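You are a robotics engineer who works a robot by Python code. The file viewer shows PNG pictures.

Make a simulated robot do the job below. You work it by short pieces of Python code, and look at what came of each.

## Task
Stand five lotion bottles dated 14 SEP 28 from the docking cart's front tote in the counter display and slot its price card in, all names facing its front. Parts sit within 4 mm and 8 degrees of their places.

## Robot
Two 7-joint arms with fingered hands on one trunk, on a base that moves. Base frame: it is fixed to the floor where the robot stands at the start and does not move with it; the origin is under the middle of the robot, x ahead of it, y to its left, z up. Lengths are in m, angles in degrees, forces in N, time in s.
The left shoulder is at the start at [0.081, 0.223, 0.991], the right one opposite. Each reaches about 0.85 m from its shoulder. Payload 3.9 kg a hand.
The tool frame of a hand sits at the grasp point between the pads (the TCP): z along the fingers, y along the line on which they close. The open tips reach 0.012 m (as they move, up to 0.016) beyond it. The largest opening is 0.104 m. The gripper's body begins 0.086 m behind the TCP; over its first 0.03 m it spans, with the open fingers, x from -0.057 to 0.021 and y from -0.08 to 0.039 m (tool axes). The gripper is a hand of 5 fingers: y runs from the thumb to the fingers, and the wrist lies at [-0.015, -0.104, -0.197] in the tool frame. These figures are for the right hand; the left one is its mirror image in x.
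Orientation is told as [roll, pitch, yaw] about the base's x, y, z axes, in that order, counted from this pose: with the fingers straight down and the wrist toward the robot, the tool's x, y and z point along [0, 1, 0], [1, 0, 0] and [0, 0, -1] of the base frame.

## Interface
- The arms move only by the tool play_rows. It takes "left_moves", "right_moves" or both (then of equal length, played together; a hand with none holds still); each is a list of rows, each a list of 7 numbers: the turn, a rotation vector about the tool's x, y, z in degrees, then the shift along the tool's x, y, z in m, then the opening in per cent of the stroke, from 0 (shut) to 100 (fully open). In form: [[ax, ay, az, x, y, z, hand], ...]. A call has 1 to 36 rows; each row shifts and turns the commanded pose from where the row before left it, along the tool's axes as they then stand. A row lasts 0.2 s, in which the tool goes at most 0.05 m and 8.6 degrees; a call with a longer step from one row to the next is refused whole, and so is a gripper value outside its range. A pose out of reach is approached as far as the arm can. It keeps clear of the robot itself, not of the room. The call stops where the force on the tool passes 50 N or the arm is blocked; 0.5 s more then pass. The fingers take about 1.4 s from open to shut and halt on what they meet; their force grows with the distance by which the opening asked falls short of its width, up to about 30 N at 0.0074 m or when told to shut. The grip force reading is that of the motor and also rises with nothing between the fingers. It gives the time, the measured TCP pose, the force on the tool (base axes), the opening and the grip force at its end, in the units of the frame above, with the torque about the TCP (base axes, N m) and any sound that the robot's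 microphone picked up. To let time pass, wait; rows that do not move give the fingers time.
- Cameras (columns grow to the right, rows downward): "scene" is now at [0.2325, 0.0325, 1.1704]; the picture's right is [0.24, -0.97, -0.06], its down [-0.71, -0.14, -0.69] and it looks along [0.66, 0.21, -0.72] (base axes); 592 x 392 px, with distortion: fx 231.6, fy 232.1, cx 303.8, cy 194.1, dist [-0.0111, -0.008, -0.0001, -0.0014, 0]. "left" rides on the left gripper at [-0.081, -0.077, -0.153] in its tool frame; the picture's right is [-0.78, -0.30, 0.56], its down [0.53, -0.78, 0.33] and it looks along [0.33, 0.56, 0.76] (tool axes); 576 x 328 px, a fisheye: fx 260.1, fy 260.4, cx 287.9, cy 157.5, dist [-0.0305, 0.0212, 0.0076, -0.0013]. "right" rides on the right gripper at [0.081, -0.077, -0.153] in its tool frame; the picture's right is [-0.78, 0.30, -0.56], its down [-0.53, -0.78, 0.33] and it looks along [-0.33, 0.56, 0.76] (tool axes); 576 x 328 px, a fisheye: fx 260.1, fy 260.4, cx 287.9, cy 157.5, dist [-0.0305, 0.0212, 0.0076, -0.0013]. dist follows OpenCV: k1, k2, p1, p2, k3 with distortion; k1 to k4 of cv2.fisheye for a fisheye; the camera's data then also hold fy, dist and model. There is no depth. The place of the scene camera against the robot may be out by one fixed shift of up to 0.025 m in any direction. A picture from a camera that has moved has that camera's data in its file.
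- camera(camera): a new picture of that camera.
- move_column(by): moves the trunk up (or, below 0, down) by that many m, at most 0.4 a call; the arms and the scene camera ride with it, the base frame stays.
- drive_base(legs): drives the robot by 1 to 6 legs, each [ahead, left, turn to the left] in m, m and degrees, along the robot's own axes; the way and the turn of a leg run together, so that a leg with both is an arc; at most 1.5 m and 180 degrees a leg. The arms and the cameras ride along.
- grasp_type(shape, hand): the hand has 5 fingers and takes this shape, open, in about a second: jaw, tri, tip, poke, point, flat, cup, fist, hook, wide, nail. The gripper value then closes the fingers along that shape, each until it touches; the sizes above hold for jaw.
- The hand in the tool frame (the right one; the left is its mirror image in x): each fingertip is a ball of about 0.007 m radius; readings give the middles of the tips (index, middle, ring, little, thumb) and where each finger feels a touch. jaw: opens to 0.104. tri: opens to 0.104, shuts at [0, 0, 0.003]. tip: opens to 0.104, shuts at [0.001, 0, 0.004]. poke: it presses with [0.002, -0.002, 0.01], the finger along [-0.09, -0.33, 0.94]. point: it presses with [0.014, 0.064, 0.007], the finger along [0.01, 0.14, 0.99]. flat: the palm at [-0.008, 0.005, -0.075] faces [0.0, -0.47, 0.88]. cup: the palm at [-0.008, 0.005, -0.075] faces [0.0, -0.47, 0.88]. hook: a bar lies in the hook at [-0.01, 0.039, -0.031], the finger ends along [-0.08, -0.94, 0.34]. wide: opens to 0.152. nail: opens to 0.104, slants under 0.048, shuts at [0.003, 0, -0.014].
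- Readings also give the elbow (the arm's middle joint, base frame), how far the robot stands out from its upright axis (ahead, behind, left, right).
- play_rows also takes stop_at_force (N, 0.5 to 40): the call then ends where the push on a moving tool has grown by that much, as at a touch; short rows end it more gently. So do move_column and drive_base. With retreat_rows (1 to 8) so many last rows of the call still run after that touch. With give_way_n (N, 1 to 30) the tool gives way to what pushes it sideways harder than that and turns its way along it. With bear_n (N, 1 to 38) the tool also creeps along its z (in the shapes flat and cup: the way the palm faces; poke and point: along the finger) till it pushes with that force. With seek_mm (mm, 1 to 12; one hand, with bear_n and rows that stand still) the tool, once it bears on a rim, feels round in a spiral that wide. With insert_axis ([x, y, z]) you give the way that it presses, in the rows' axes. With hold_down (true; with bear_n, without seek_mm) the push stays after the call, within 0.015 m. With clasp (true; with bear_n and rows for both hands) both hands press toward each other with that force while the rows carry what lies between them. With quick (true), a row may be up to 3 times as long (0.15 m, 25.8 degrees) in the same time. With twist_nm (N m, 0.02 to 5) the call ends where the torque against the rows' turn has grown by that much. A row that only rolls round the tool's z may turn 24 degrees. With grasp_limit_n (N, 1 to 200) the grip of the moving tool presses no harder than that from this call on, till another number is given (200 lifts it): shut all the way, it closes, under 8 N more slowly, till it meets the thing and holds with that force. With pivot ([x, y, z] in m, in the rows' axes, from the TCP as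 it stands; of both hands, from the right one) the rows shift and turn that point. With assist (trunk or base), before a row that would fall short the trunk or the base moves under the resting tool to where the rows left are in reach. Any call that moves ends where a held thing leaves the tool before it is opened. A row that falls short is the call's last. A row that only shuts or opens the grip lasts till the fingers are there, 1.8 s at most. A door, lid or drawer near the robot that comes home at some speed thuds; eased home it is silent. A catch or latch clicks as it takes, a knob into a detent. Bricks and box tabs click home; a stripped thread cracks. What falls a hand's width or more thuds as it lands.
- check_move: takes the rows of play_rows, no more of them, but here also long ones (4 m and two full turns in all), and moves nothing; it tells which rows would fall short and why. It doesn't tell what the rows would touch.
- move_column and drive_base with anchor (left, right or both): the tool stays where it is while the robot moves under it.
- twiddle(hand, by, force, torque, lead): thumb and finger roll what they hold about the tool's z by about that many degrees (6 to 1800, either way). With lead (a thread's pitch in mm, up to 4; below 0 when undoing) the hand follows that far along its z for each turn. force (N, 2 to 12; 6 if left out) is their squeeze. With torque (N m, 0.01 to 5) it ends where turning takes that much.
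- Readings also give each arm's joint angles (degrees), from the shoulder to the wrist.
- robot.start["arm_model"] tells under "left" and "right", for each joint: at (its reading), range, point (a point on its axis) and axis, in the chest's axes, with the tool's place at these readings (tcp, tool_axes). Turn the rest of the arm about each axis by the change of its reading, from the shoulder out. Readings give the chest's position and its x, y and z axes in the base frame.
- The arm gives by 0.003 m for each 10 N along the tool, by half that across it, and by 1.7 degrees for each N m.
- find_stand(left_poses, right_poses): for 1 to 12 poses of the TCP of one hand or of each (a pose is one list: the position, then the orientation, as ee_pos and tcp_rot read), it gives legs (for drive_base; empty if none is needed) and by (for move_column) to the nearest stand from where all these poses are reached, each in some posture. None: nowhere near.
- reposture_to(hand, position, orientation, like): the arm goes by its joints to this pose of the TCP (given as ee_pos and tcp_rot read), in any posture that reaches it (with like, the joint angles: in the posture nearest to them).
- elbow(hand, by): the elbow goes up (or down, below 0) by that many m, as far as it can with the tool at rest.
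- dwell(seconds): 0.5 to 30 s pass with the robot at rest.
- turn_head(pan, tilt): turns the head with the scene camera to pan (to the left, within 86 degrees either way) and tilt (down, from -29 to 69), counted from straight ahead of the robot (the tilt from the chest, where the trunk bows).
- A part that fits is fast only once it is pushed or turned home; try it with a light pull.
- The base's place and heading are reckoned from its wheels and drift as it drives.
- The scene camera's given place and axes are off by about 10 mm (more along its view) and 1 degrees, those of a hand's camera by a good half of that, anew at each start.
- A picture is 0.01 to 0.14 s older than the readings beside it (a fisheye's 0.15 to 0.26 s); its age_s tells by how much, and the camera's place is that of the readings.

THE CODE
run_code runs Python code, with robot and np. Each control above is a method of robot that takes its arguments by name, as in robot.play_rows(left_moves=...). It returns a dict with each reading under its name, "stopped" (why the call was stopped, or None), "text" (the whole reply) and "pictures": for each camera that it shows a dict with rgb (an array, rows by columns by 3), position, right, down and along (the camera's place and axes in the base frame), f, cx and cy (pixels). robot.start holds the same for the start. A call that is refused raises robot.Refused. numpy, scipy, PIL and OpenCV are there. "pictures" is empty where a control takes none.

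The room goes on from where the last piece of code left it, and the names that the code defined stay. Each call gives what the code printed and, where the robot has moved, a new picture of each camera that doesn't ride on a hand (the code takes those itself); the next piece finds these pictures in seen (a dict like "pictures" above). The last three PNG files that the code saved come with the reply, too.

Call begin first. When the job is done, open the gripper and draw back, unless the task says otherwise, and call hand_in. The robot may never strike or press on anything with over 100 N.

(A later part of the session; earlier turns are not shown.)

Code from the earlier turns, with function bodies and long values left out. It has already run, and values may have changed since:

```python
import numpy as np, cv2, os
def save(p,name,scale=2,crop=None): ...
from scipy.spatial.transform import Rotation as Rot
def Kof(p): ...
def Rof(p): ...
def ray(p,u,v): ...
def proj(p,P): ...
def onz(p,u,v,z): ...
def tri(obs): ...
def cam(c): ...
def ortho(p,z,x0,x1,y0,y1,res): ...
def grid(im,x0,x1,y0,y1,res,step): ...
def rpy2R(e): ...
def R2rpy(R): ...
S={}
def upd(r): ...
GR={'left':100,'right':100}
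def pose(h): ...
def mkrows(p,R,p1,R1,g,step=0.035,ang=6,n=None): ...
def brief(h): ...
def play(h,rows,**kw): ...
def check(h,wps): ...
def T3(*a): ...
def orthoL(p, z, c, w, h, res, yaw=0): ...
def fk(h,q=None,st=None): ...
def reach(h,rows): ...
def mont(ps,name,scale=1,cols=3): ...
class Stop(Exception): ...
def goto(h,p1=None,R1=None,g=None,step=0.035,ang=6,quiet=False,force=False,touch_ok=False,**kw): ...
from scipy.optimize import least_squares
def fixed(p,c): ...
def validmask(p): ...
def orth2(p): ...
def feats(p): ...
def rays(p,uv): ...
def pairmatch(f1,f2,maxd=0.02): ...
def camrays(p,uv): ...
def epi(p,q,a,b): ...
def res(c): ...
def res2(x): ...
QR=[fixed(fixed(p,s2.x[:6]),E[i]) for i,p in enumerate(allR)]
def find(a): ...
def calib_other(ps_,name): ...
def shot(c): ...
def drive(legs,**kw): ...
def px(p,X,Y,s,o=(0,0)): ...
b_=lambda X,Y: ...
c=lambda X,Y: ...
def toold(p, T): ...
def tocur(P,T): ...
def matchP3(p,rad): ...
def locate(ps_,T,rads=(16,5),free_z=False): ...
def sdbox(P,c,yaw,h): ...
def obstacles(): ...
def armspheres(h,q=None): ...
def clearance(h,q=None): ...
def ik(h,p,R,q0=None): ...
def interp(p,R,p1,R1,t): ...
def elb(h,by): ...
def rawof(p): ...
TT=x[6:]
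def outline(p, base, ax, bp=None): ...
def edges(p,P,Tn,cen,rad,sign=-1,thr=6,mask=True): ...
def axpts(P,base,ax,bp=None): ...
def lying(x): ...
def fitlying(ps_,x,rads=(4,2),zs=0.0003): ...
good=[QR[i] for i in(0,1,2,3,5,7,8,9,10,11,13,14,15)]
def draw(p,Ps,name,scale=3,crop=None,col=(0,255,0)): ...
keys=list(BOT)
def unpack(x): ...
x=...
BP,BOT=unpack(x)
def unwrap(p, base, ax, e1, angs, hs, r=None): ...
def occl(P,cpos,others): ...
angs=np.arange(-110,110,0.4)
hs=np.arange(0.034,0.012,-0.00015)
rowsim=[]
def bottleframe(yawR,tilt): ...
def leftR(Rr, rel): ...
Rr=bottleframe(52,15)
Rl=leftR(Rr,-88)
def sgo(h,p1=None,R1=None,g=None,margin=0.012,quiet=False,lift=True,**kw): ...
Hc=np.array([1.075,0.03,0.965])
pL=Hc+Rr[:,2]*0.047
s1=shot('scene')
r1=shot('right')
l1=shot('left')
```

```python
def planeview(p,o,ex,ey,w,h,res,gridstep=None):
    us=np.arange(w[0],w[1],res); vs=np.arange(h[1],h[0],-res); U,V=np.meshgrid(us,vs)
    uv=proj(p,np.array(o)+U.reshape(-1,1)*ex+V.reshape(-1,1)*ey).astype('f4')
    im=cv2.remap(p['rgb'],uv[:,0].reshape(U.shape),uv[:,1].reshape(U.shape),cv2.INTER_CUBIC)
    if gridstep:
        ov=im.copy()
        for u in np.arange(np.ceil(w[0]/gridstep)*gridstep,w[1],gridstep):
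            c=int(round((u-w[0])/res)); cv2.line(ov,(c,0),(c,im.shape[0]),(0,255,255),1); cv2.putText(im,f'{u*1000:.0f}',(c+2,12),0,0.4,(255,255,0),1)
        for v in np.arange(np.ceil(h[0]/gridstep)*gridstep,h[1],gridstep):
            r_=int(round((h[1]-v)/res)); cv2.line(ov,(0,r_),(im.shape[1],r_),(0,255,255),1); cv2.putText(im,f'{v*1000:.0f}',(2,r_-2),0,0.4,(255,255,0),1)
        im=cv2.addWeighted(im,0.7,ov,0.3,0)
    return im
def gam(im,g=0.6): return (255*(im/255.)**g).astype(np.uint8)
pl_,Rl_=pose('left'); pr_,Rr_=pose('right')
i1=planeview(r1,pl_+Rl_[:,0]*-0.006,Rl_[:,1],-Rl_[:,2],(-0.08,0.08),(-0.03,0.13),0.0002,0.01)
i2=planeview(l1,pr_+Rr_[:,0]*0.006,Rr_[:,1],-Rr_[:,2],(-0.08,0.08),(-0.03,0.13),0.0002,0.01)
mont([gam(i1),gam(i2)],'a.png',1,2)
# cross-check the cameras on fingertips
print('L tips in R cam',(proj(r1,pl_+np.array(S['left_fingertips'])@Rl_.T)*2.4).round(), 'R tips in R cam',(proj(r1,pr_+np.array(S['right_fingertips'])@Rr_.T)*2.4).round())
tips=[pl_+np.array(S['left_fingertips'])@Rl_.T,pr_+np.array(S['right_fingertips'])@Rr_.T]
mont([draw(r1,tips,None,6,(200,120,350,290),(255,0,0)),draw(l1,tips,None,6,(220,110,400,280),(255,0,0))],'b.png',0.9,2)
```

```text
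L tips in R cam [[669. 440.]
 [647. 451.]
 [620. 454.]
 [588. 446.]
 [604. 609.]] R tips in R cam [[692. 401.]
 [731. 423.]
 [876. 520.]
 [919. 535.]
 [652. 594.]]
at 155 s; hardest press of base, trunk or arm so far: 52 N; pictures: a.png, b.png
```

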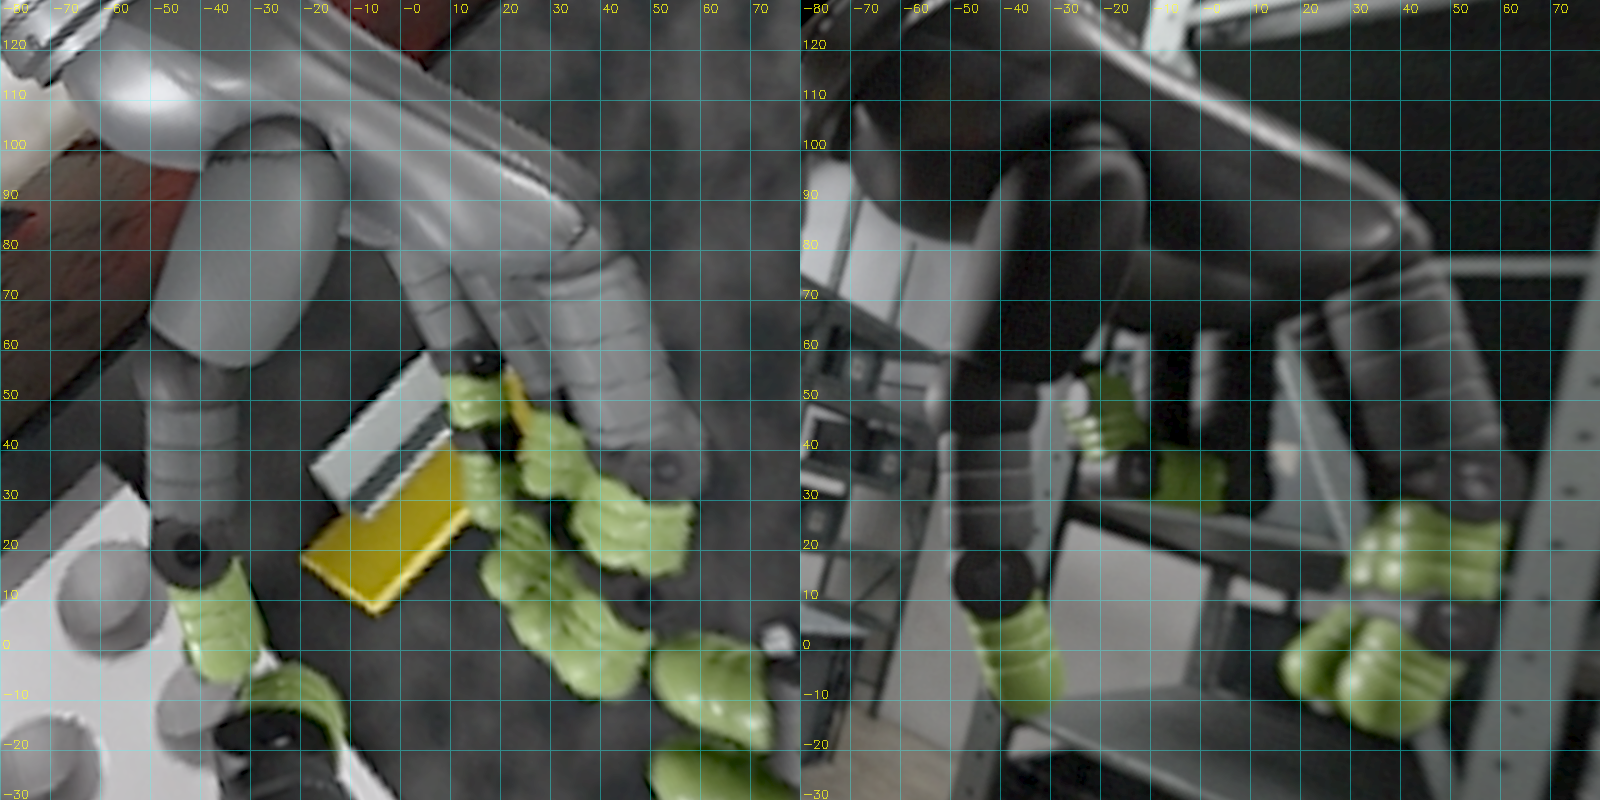

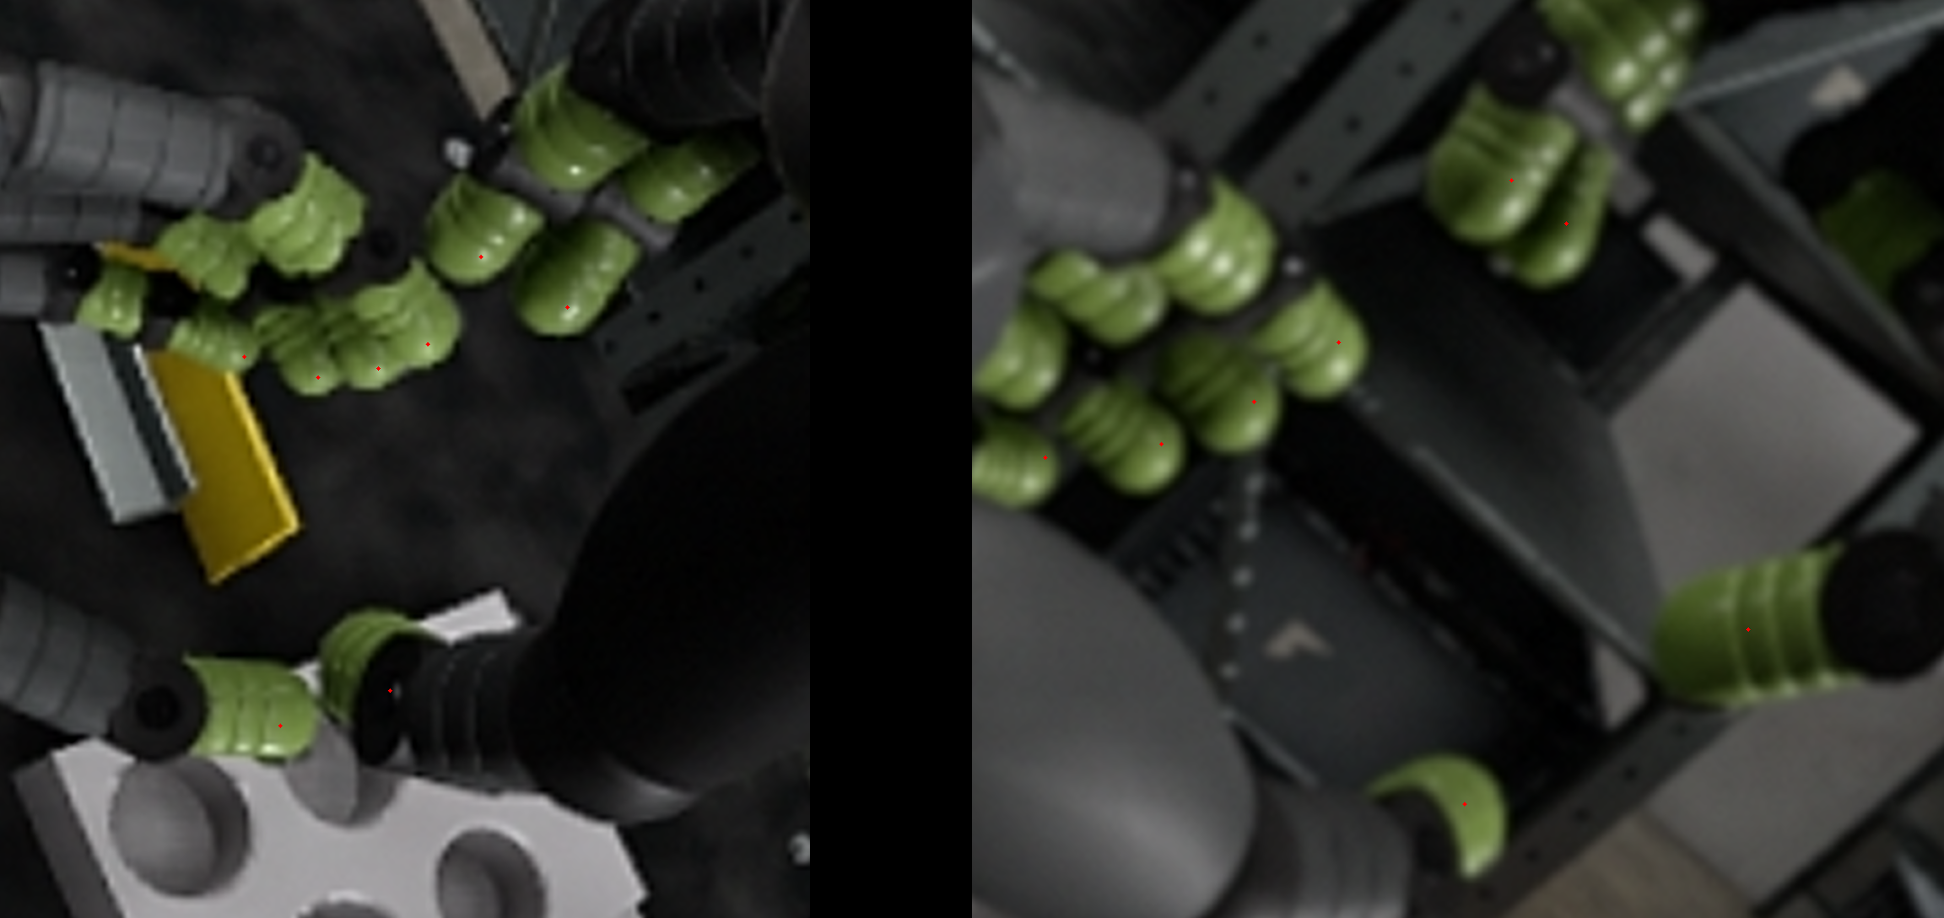

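```python
sgo('right',Hc-Rr[:,2]*0.05,Rr,quiet=True)
PARK=(np.array([1.22,-0.12,0.97]),[0,-15,55])
sgo('right',*PARK)
sgo('left',[0.92,0.14,0.95],Rl,quiet=True)
sgo('left',[0.74,0.20,0.92],[0,-10,5])
upd(robot.grasp_type(shape='poke',hand='left')); print(S['left_fingertips'],S['left_grip_width'])
upd(robot.turn_head(pan=55,tilt=42))
sgo('left',[0.58,0.23,0.78],[0,8,-6])
l1=shot('left')
def cur(k):
    x=BOT[k]; b=tocur([x[0],x[1],x[3]],TT); return np.array([b[0],b[1],x[2]+TT[2],b[2]])
NOW={k:cur(k) for k in BOT}
draw(l1,[outline(l1,*lying(x))[0] for x in NOW.values()],'a.png',3)
print(NOW['B1'])
```

```text
right t 157.8 pos [1.2183, -0.1185, 0.9691] rpy [0.0, -15.3, 55.2] F [-0.2, -0.8, -0.1] w 0.0514 gf 0.1 J [113.8, 59.8, -73.6, 126.3, 64.7, -79.2, 58.6] elb [1.2508, -0.5175, 1.0395] STOP: None
   clear (0.2031, 'upper', 'cart2top')
left t 166.2 pos [0.7408, 0.2019, 0.9184] rpy [-0.1, -9.9, 5.0] F [0.1, -0.9, 0.4] w 0.0565 gf 0.1 J [90.0, 99.0, -60.1, 116.4, -61.8, 60.4, 154.8] elb [0.3509, 0.0523, 1.02] STOP: None
   clear (0.1615, 'palm', 'mast')
[[-0.0014, 0.0075, 0.0051], [0.0101, -0.004, -0.0421], [0.0249, -0.0071, -0.0489], [0.038, -0.0084, -0.0556], [-0.0112, 0.0008, -0.0388]] 0.0
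left t 172.3 pos [0.5815, 0.2301, 0.7815] rpy [0.5, 8.2, -6.1] F [0.5, 0.1, 0.3] w 0.0 gf 0.0 J [84.0, 108.3, -78.4, 105.4, -60.7, 66.1, 117.7] elb [0.3284, 0.0144, 1.0344] STOP: None
   clear (0.1234, 'palm', 'wall_back')
[ 0.5089  0.2767 -0.1179  0.5881]
at 172 s; hardest press of base, trunk or arm so far: 52 N; pictures: scene, a.png
```

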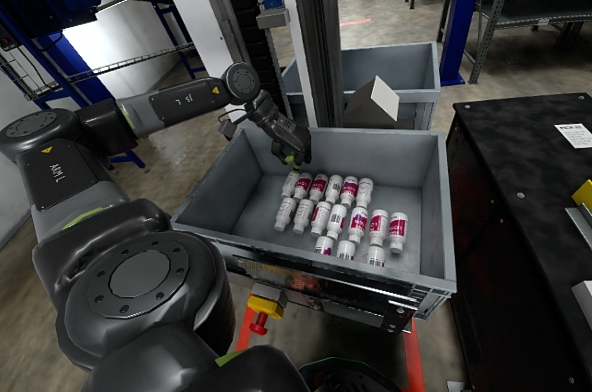

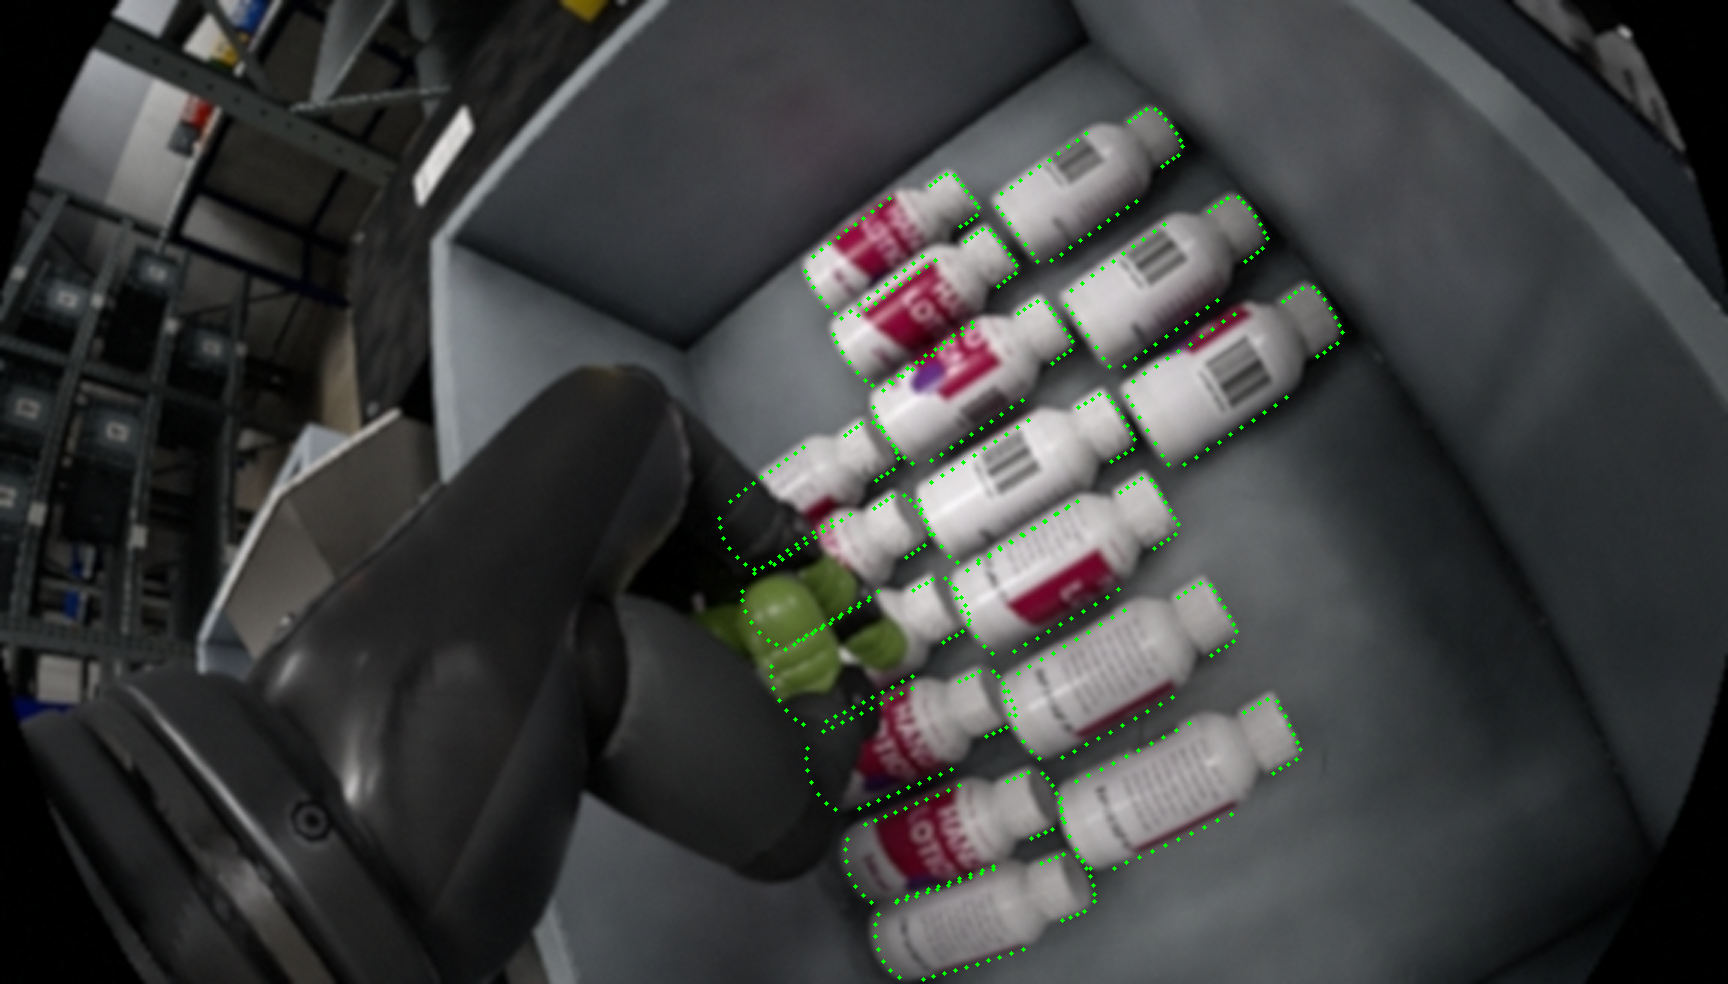

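```python
print(proj(l1,pose('left')[0]+pose('left')[1]@np.array(S['left_fingertips'][0]))*3, proj(l1,pose('left')[0]+pose('left')[1]@np.array([-0.002,-0.002,0.01]))*3)
def frame(x):
    b,a=lying(x); far=np.cross([0,0,1.],a); return b,a,far      # far points to +x
def tipgo(h,tip,R,**kw):
    R=rpy2R(R) if np.shape(R)==(3,) else R
    return sgo(h,np.array(tip)-R@np.array(S[h+'_fingertips'][0]),R,**kw)
x,m,ob=fitlying([l1],NOW['B1'],(3,2),zs=1e-5); print(x,m,x-NOW['B1'])
b,a,far=frame(NOW['B1']); RR=BP['R']+0.007; be=np.radians(18)
tip0=b+a*0.042+far*RR*np.sin(be)+np.array([0,0,RR*np.cos(be)])
Rp=rpy2R([0,10,12])
tipgo('left',tip0+[0,0,0.06],Rp); l1=shot('left')
tipgo('left',tip0+[0,0,0.012],Rp,step=0.01); l2=shot('left'); s1=shot('scene')
x,m,ob=fitlying([l1,l2],NOW['B1'],(3,2),zs=1e-5); print(x,m,x-NOW['B1'])
draw(l2,[outline(l2,*lying(x))[0] for x in NOW.values()]+[tip0[None]+[0,0,0.012]],'a.png',3); save(s1,'b.png',5,(200,110,400,270))
```

```text
[[890.4914 641.9371]] [[904.0188 653.3526]]
[ 0.5108  0.277  -0.1161  0.5881] 0.24106483193848183 [0.002  0.0003 0.0019 0.    ]
left t 174.2 pos [0.516, 0.2369, 0.6799] rpy [-0.3, 10.0, 12.1] F [0.7, 0.2, 0.2] w 0.0 gf 0.0 J [79.7, 110.5, -95.8, 100.3, -58.7, 45.0, 117.2] elb [0.32, 0.0028, 1.0387] STOP: None
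   clear (0.0955, 'cam', 'wall_front')
left t 175.7 pos [0.5114, 0.2372, 0.6323] rpy [0.1, 10.0, 12.0] F [0.5, 0.4, 0.6] w 0.0 gf 0.0 J [78.8, 106.1, -103.2, 96.5, -54.3, 37.5, 110.8] elb [0.3316, 0.0224, 1.0305] STOP: None
   clear (0.062, 'wrist', 'wall_near')
[ 0.509   0.2763 -0.1082  0.5881] 0.2633006938968669 [ 0.0001 -0.0004  0.0097 -0.    ]
at 176 s; hardest press of base, trunk or arm so far: 52 N; pictures: scene, a.png, b.png
```

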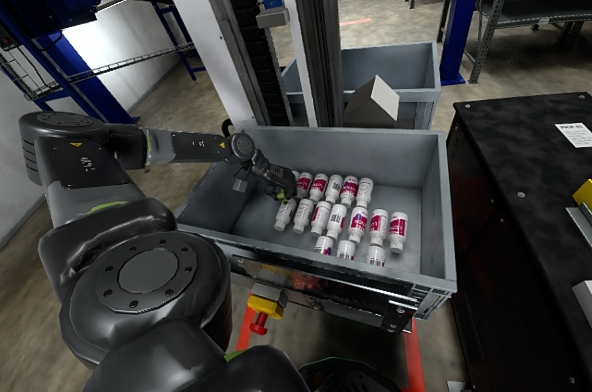

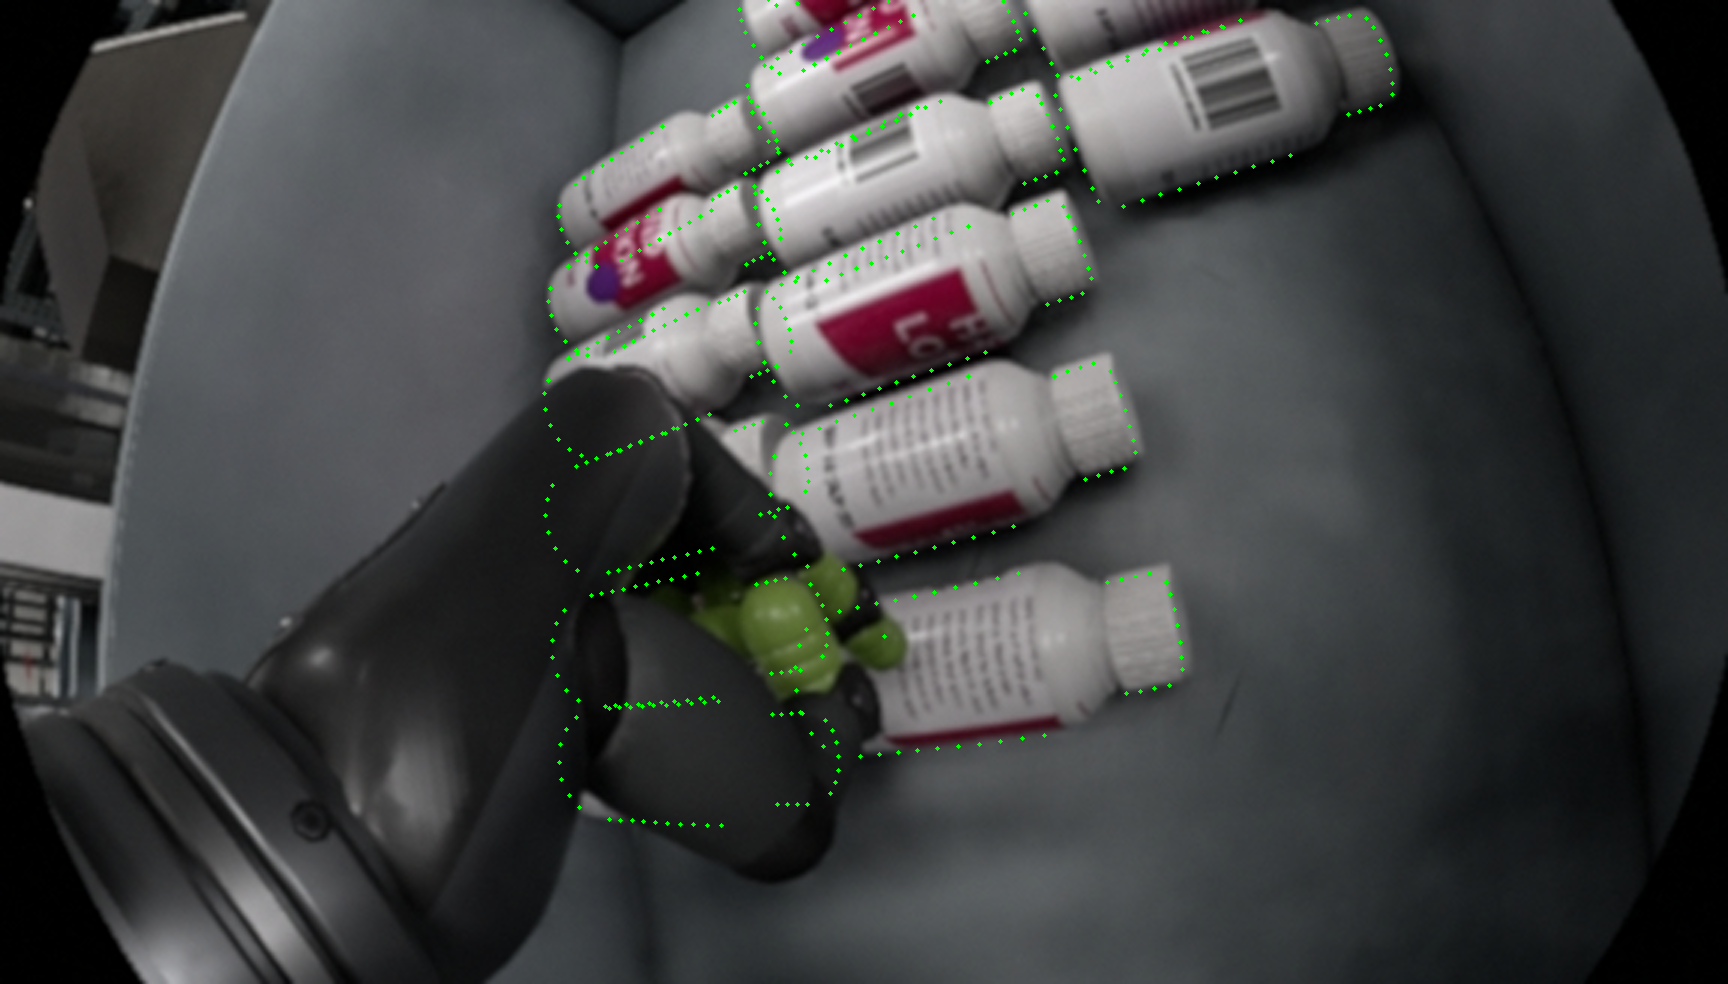

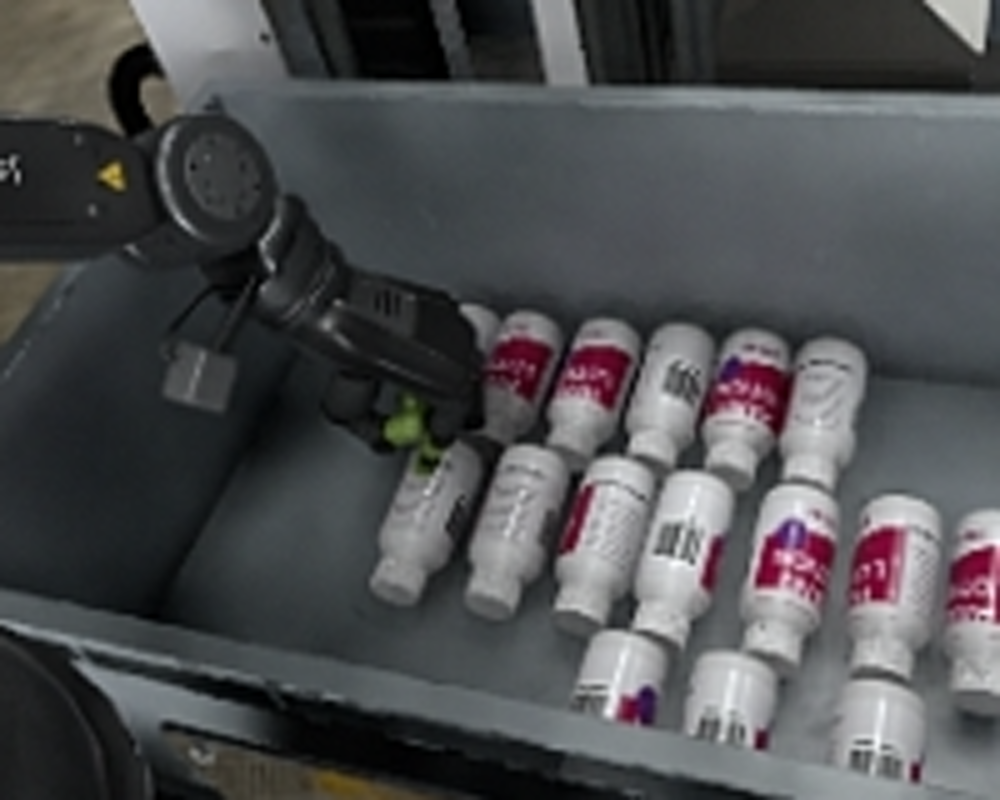

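```python
def pathrows(h,pts,g=None):
    p,R=pose(h); rows=[]
    for q in pts:
        rows.append([0.,0.,0.]+[float(v) for v in R.T@(np.array(q)-p)]+[GR[h] if g is None else g]); p=np.array(q)
    return rows
def touchline(r): return [l for l in r['text'].split('\n') if 'touch' in l or 'sound' in l or 'heard' in l or 'leant' in l]
p,R=pose('left')
r=goto('left',p-[0,0,0.017],R,step=0.001,stop_at_force=2,touch_ok=True); print(touchline(r))
r=upd(robot.dwell(seconds=0.6)); brief('left'); print(r['text'])
p,R=pose('left'); print('tip',p+R@np.array(S['left_fingertips'][0]),tip0)
```

```text
left t 179.3 pos [0.5131, 0.2358, 0.6197] rpy [0.2, 10.0, 12.0] F [0.3, 0.7, 0.9] w 0.0 gf 0.1 J [78.4, 104.7, -104.9, 95.6, -53.0, 35.6, 109.3] elb [0.3349, 0.0285, 1.0278] STOP: stopped in row 16 (left hand): the force on the tool changed by as much as was asked; the commanded pose now lies on the row's line, as far along as the tool got
['left_touch: [[0.0021, 0.0009, 0.0085], -, -, -, -]']
left t 179.9 pos [0.5124, 0.2359, 0.6206] rpy [0.2, 9.9, 12.0] F [0.1, -0.4, 2.4] w 0.0 gf 0.1 J [78.4, 104.8, -104.9, 95.7, -52.9, 35.6, 109.2] elb [0.334, 0.0275, 1.0265] STOP: None
t: 179.9
left_ee_pos: [0.5124, 0.2359, 0.6206]
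left_tcp_rot: [0.2, 9.9, 12.0]
left_contact_force: [0.1, -0.4, 2.4]
left_mean force: [0.57, -0.23, 2.68]
left_ft_torque: [-0.01, -0.01, 0.02]
left_grip_width: 0.0
left_gripper_force: 0.1
left_shape: poke
left_fingertips: [[-0.0022, 0.0016, 0.0034], [0.0092, -0.0036, -0.0474], [0.0253, -0.0074, -0.0548], [0.037, -0.0084, -0.0618], [-0.0065, -0.0038, -0.0405]]
left_touch: [[0.0039, 0.0034, 0.0098], -, -, -, -]
left_joint angles: [78.4, 104.8, -104.9, 95.7, -52.9, 35.6, 109.2]
left_elbow: [0.334, 0.0275, 1.0265]
right_ee_pos: [1.2169, -0.117, 0.9704]
right_tcp_rot: [-0.2, -15.2, 55.2]
right_contact_force: [-0.3, 0.8, 0.0]
right_mean force: [-0.21, -0.26, -0.12]
right_ft_torque: [-0.02, 0.01, -0.01]
right_grip_width: 0.0514
right_gripper_force: 0.0
right_shape: tri
right_fingertips: [[0.0088, 0.0325, 0.004], [-0.0082, 0.0335, 0.004], [-0.0252, -0.0073, -0.0553], [-0.0365, -0.0081, -0.0618], [0.0003, -0.034, 0.003]]
right_joint angles: [113.6, 59.7, -73.8, 125.9, 64.5, -79.1, 58.6]
right_elbow: [1.2515, -0.518, 1.0421]
trunk travel left (down, up): [-0.134, 0.258]
robot x, y, heading: [0.7189, -0.36, 46.8]
stands out: [0.579, 0.438, 0.67, 0.564]
chest position: [0.7436, -0.3317, 1.011]
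chest axes: [[0.6712, 0.7034, -0.2342], [-0.7236, 0.6903, -0.0006], [0.1612, 0.1699, 0.9722]]
head pan, tilt: [55.0, 42.0]
hardest press of base, trunk or arm so far: 52 N
stops so far: 9
tip [0.5138 0.234  0.617 ] [0.5132 0.2339 0.617 ]
at 180 s; hardest press of base, trunk or arm so far: 52 N; pictures: scene
```

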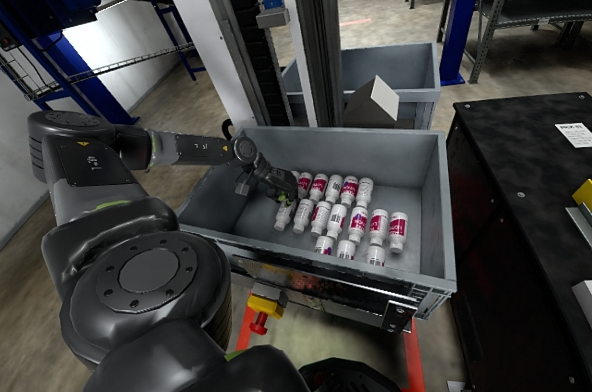

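```python
def rollarc(h,dirn,b0,b1,n=24):
    p,R=pose(h); pts=[]
    for be in np.radians(np.linspace(b0,b1,n+1)[1:]):
        d=BP['R']*(be-np.radians(b0))/0.77
        pts.append(p+dirn*(d+RR*(np.sin(be)-np.sin(np.radians(b0))))+np.array([0,0,RR*(np.cos(be)-np.cos(np.radians(b0)))]))
    r=play(h,pathrows(h,pts),stop_at_force=7); brief(h); print(touchline(r),'d',d); return r
r=rollarc('left',-far,-18,20)
upd(robot.dwell(seconds=0.6))
p,R=pose('left'); goto('left',p+[0,0,0.006],R,step=0.001,quiet=True); goto('left',p+[0.02,0,0.07],R,step=0.02)
upd(robot.dwell(seconds=1.0))
l1=shot('left')
def refit(ps_,k,dx=0,rads=(6,4,2)):
    x=NOW[k].copy(); x[:2]+=frame(x)[2][:2]*dx
    x,m,ob=fitlying(ps_,x,rads,zs=1e-5); print(k,'at',x[:2],'yaw',round(np.degrees(x[2]),1),'moved',(x-NOW[k])[:2],'res',round(m,2),[int(o[2].sum()) for o in ob]); return x
x=refit([l1],'B1',-0.02)
draw(l1,[outline(l1,*lying(x if k=='B1' else v))[0] for k,v in NOW.items()],'a.png',3);
```

```text
left t 185.1 pos [0.4719, 0.2399, 0.6201] rpy [0.2, 9.9, 12.1] F [-0.6, -0.6, 2.9] w 0.0 gf 0.1 J [80.2, 106.7, -108.0, 90.3, -46.0, 39.1, 99.2] elb [0.3282, 0.0192, 1.0277] STOP: None
['left_touch: [[-0.0053, 0.0041, 0.0109], -, -, -, -]'] d 0.020151172621230628
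left t 189.1 pos [0.4927, 0.2405, 0.6929] rpy [0.2, 10.0, 12.0] F [0.1, 0.1, 0.3] w 0.0 gf 0.0 J [77.1, 112.7, -93.1, 98.3, -54.8, 47.2, 112.3] elb [0.3177, -0.0096, 1.0483] STOP: None
B1 at [0.4947 0.2791] yaw -7.2 moved [-0.0141  0.0024] res 0.28 [36]
at 190 s; hardest press of base, trunk or arm so far: 52 N; pictures: scene, a.png
```

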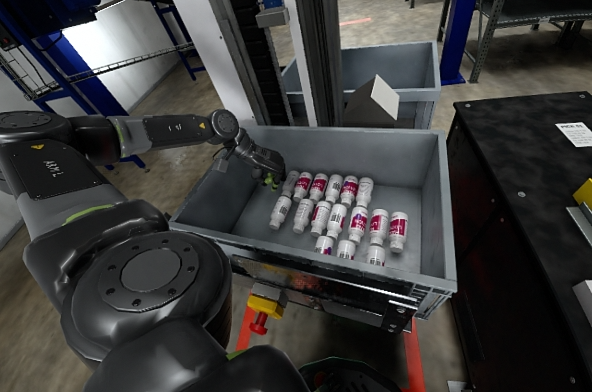

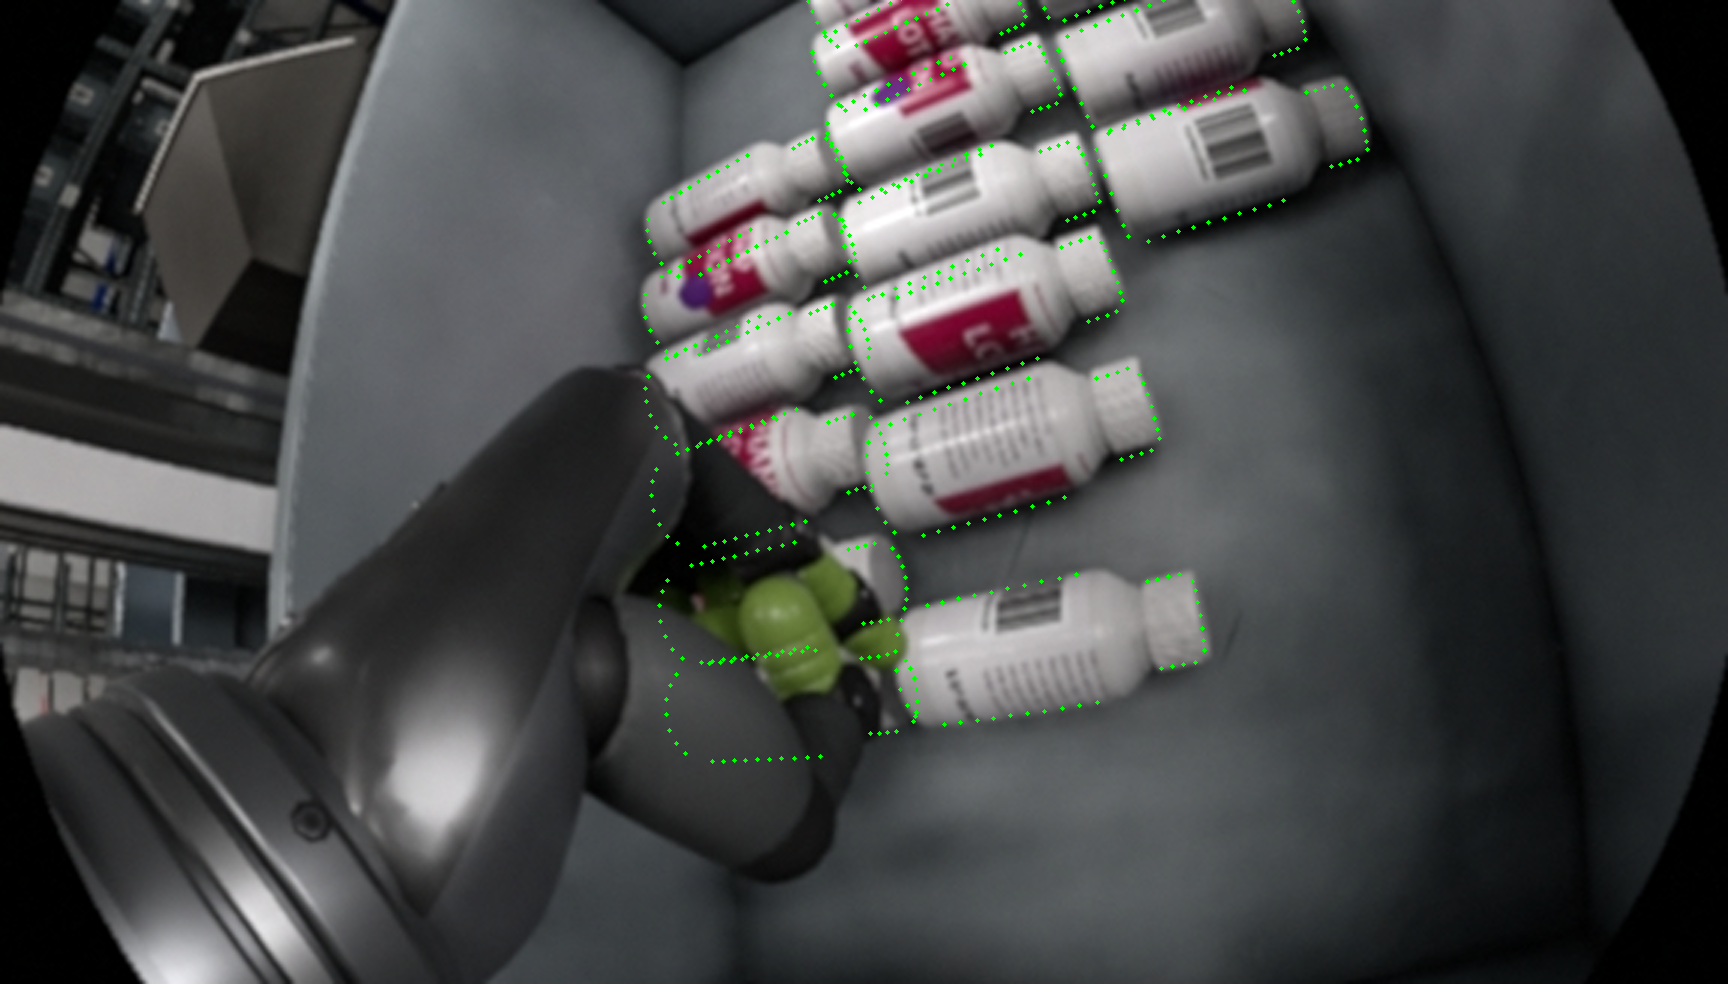

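```python
def roll(k,sgn,b0,b1,Rp,hh=0.042,h='left'):
    b,a,far=frame(NOW[k]); be=np.radians(b0); dirn=far*sgn
    tip0=b+a*hh+dirn*RR*np.sin(be)+np.array([0,0,RR*np.cos(be)])
    tipgo(h,tip0+[0,0,0.035],Rp,quiet=True); tipgo(h,tip0+[0,0,0.008],Rp,step=0.01,quiet=True)
    p,R=pose(h); err=p+R@np.array(S[h+'_fingertips'][0])-tip0
    r=goto(h,p-[err[0],err[1],0.013],R,step=0.001,stop_at_force=2,touch_ok=True); print(touchline(r))
    if not r['stopped']: raise Stop('no touch')
    upd(robot.dwell(seconds=0.5))
    r=rollarc(h,dirn,b0,b1,n=int(abs(b1-b0)/1.6))
    upd(robot.dwell(seconds=0.6))
    p,R=pose(h); goto(h,p+[0,0,0.006],R,step=0.001,quiet=True); goto(h,p-dirn*0.015+[0,0,0.07],R,step=0.02,quiet=True)
    upd(robot.dwell(seconds=1.0))
NOW['B1']=refit([shot('left')],'B1')
roll('B1',-1,-13,13,Rp)
l1=shot('left'); NOW['B1']=refit([l1],'B1',-0.011)
draw(l1,[outline(l1,*lying(v))[0] for k,v in NOW.items()],'a.png',2);
```

```text
B1 at [0.5149 0.2763] yaw -8.1 moved [ 0.0061 -0.0004] res 0.11 [7]
left t 194.9 pos [0.515, 0.2363, 0.6166] rpy [0.0, 9.9, 12.0] F [-0.1, -0.4, 1.1] w 0.0 gf 0.0 J [74.4, 104.2, -102.1, 95.6, -51.1, 34.6, 108.4] elb [0.338, 0.0296, 1.0272] STOP: None
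[]
Traceback (most recent call last):
  File "code37", line 15, in <module>
    roll('B1',-1,-13,13,Rp)
    ~~~~^^^^^^^^^^^^^^^^^^^
  File "code37", line 8, in roll
    if not r['stopped']: raise Stop('no touch')
                         ^^^^^^^^^^^^^^^^^^^^^^
Stop: no touch
at 195 s; hardest press of base, trunk or arm so far: 52 N; pictures: scene
```

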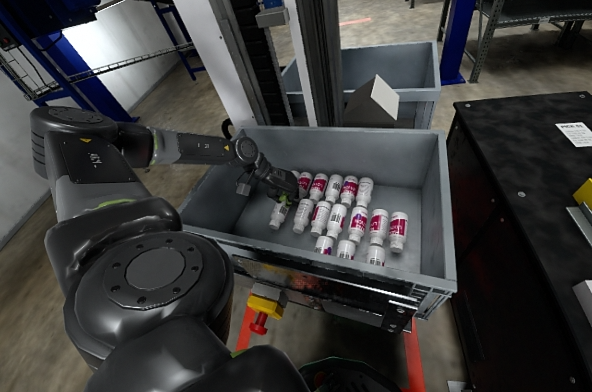

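```python
def refit(ps_,k,dx=0,rads=(6,4,2),nmin=18):
    best=None
    for d in (dx,dx-0.006,dx+0.006,dx-0.012,dx+0.012):
        x=NOW[k].copy(); x[:2]+=frame(x)[2][:2]*d
        x,m,ob=fitlying(ps_,x,rads,zs=1e-5)
        sc=sum(int((abs(((proj(p,outline(p,*lying(x))[0])-o[0])*o[1]).sum(1))[o[2]]<0.8).sum()) for p,o in zip(ps_,ob))
        if best is None or sc>best[0]: best=(sc,x,m)
    sc,x,m=best
    print(k,'at',x[:2],'yaw',round(np.degrees(x[2]),1),'moved',(x-NOW[k])[:2],'res',round(m,2),'inliers',sc)
    if sc<nmin: raise Stop('poor fit')
    return x
p,R=pose('left'); goto('left',p+[0,0,0.02],R,step=0.005,quiet=True); sgo('left',[0.495,0.24,0.69],R)
NOW['B1']=np.array([0.4947,0.2791,np.radians(-7.2),0.5881])
l1=shot('left'); NOW['B1']=refit([l1],'B1'); refit([l1],'B2')
roll('B1',-1,-13,13,Rp)
l1=shot('left'); NOW['B1']=refit([l1],'B1',-0.011)
draw(l1,[outline(l1,*lying(v))[0] for k,v in NOW.items()],'a.png',2);
```

```text
left t 197.2 pos [0.4928, 0.241, 0.69] rpy [0.1, 9.9, 12.0] F [-0.4, -0.4, -0.1] w 0.0 gf 0.0 J [76.0, 112.4, -92.6, 98.1, -54.0, 46.6, 111.8] elb [0.319, -0.0036, 1.0519] STOP: None
   clear (0.0894, 'hand', 'wall_near')
B1 at [0.4912 0.2805] yaw -7.7 moved [-0.0035  0.0014] res 0.46 inliers 25
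B2 at [0.5726 0.2731] yaw -6.8 moved [0.0036 0.0015] res 0.32 inliers 21
left t 201.9 pos [0.4901, 0.2409, 0.6196] rpy [0.1, 10.1, 12.1] F [0.4, -0.5, 0.6] w 0.0 gf 0.0 J [77.9, 105.6, -105.5, 92.6, -48.1, 37.1, 103.1] elb [0.3306, 0.0231, 1.0299] STOP: stopped in row 12 (left hand): the force on the tool changed by as much as was asked; the commanded pose now lies on the row's line, as far along as the tool got
['left_touch: [[0.0005, 0.0002, 0.0089], -, -, -, -]']
left t 205.9 pos [0.4626, 0.2448, 0.6224] rpy [0.1, 10.0, 12.2] F [-0.6, -1.4, 5.6] w 0.0 gf 0.1 J [79.2, 106.7, -107.5, 88.7, -43.7, 40.1, 96.7] elb [0.3308, 0.0175, 1.028] STOP: None
['left_touch: [[-0.0052, 0.0037, 0.0111], -, -, -, -]'] d 0.013787644425052535
B1 at [0.476  0.2819] yaw -7.1 moved [-0.0152  0.0015] res 0.37 inliers 26
at 211 s; hardest press of base, trunk or arm so far: 52 N; pictures: scene, a.png
```

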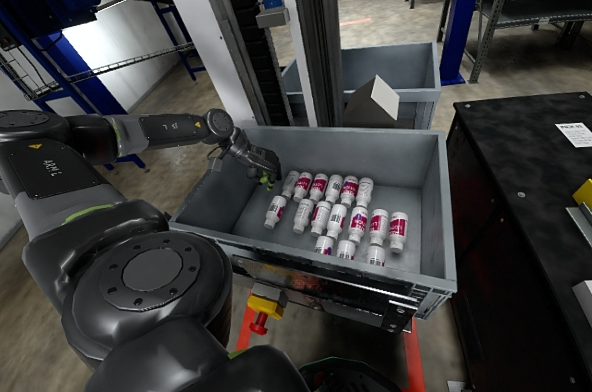

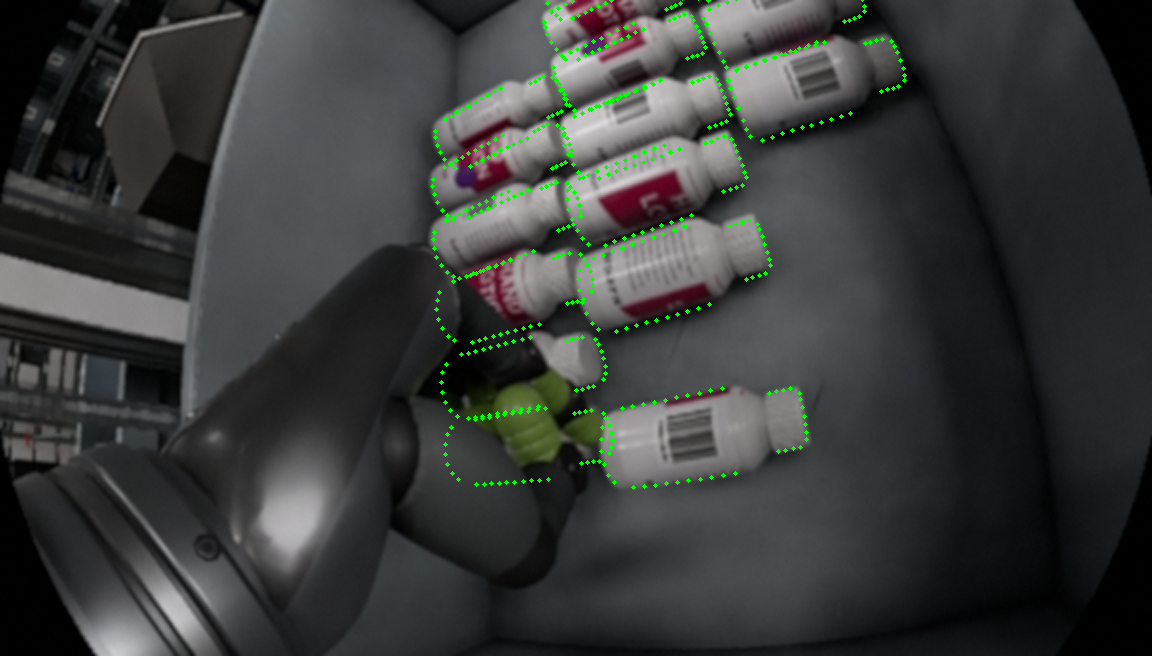

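```python
def graspR(x,pitch,rollang=0):
    b,a,far=frame(x); R=np.stack([-a,far,[0,0,-1.]],1)
    return R@Rot.from_euler('x',pitch,degrees=True).as_matrix()@Rot.from_euler('y',rollang,degrees=True).as_matrix()
sgo('left',[0.50,0.23,0.72],Rp,quiet=True)
upd(robot.grasp_type(shape='jaw',hand='left')); GR['left']=60
Rg=graspR(NOW['B1'],12); print(R2rpy(Rg))
b,a,far=frame(NOW['B1']); pg=b+a*0.054-Rg[:,2]*0.002
sgo('left',pg+[0.008,0,0.08],Rg,g=60); l1=shot('left')
sgo('left',pg+[0.003,0,0.04],Rg); l2=shot('left')
NOW['B1']=refit([l1,l2],'B1')
b,a,far=frame(NOW['B1']); pg=b+a*0.054-Rg[:,2]*0.002
draw(l2,[outline(l2,*lying(v))[0] for k,v in NOW.items()],'a.png',2);
```

```text
[ 0.     12.     -7.0642]
left t 214.5 pos [0.4805, 0.2285, 0.6679] rpy [0.0, 11.8, -6.9] F [0.7, 1.3, 1.2] w 0.0623 gf 0.1 J [77.1, 109.4, -96.1, 94.3, -52.8, 53.8, 92.1] elb [0.325, 0.0081, 1.0382] STOP: None
   clear (0.0733, 'wrist', 'wall_near')
left t 215.3 pos [0.4707, 0.2293, 0.6308] rpy [-0.4, 12.4, -7.1] F [0.5, 0.1, -0.1] w 0.0623 gf 0.0 J [76.2, 106.0, -101.8, 90.5, -49.4, 49.2, 87.0] elb [0.3327, 0.0237, 1.032] STOP: None
   clear (0.0401, 'wrist', 'wall_near')
B1 at [0.4747 0.2817] yaw -6.9 moved [-0.0012 -0.0002] res 0.61 inliers 33
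at 215 s; hardest press of base, trunk or arm so far: 52 N; pictures: scene, a.png
```

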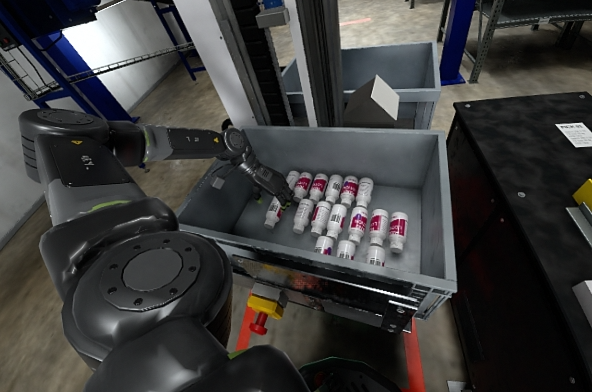

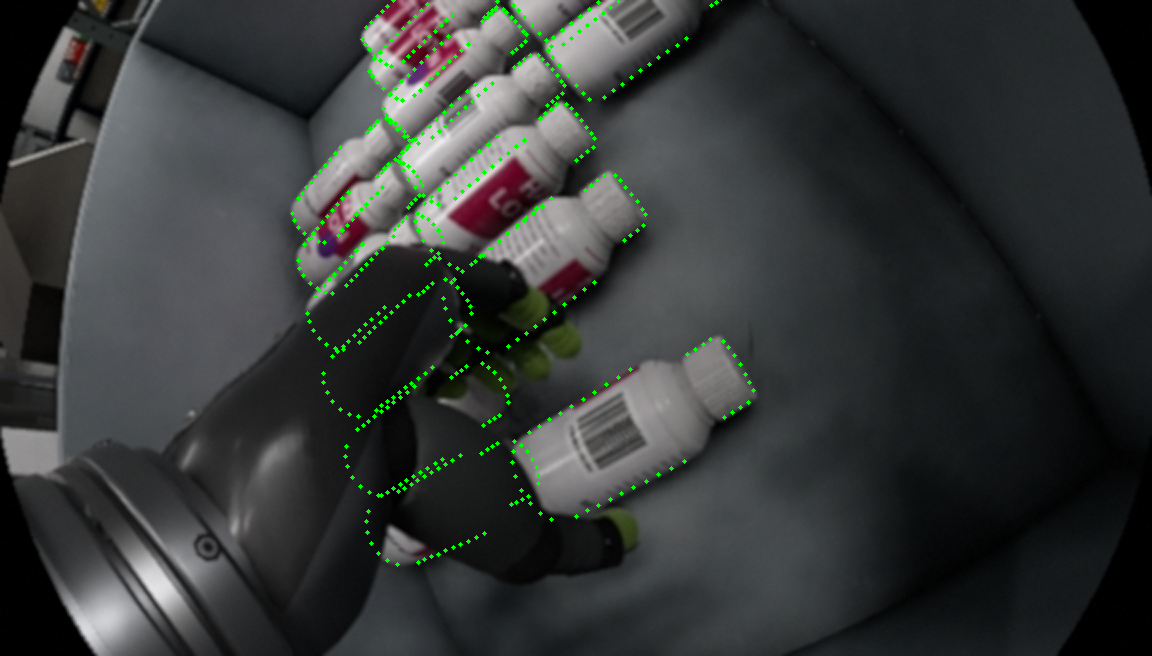

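```python
def grip(h,g,limit=None,n=1):
    GR[h]=g; kw={} if limit is None else {'grasp_limit_n':limit}
    r=upd(robot.play_rows(**{h+'_moves':[[0,0,0,0,0,0,g]]*n},**kw)); brief(h); print(touchline(r)); return r
r=sgo('left',pg,Rg,step=0.005,stop_at_force=3,margin=0.005); print(touchline(r))
grip('left',0,14,n=3); print(S['left_fingertips'])
l1=shot('left')
p,R=pose('left'); r=goto('left',p+[0.002,-0.002,0.02],R,step=0.005); print(touchline(r))
l2=shot('left'); mont([l1,l2],'a.png',1.6,2)
```

```text
left t 217.6 pos [0.4681, 0.2257, 0.5901] rpy [-0.1, 12.2, -7.2] F [-0.1, -0.1, -0.4] w 0.0623 gf 0.0 J [75.5, 101.4, -108.6, 86.5, -42.9, 43.5, 79.6] elb [0.3448, 0.0423, 1.0158] STOP: None
   clear (0.015, 'wrist', 'wall_near')
[]
left t 219.3 pos [0.4676, 0.2257, 0.5891] rpy [-0.1, 12.2, -7.2] F [0.2, -1.0, 0.3] w 0.0383 gf 14.1 J [75.5, 101.3, -108.7, 86.5, -42.8, 43.4, 79.6] elb [0.343, 0.0438, 1.0198] STOP: None
['left_touch: [[-0.0071, 0.0208, 0.0029], [0.0107, 0.0203, 0.003], [0.0278, 0.019, 0.0012], -, [-0.001, -0.025, 0.0022]]']
[[-0.0065, 0.0245, 0.0033], [0.0115, 0.0247, 0.0041], [0.027, 0.0243, 0.0008], [0.0427, 0.0207, -0.0122], [-0.0013, -0.0295, 0.003]]
left t 220.8 pos [0.4694, 0.2232, 0.6101] rpy [-0.1, 12.1, -7.2] F [0.0, 0.2, -1.7] w 0.0371 gf 14.2 J [74.7, 104.1, -104.7, 89.5, -46.0, 45.5, 83.0] elb [0.3343, 0.0321, 1.0301] STOP: None
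['left_touch: [[-0.006, 0.0208, 0.0031], [0.0112, 0.0188, 0.0033], [0.0269, 0.0186, 0.0004], -, [-0.0001, -0.0254, 0.0023]]']
at 221 s; hardest press of base, trunk or arm so far: 52 N; pictures: scene, a.png
```

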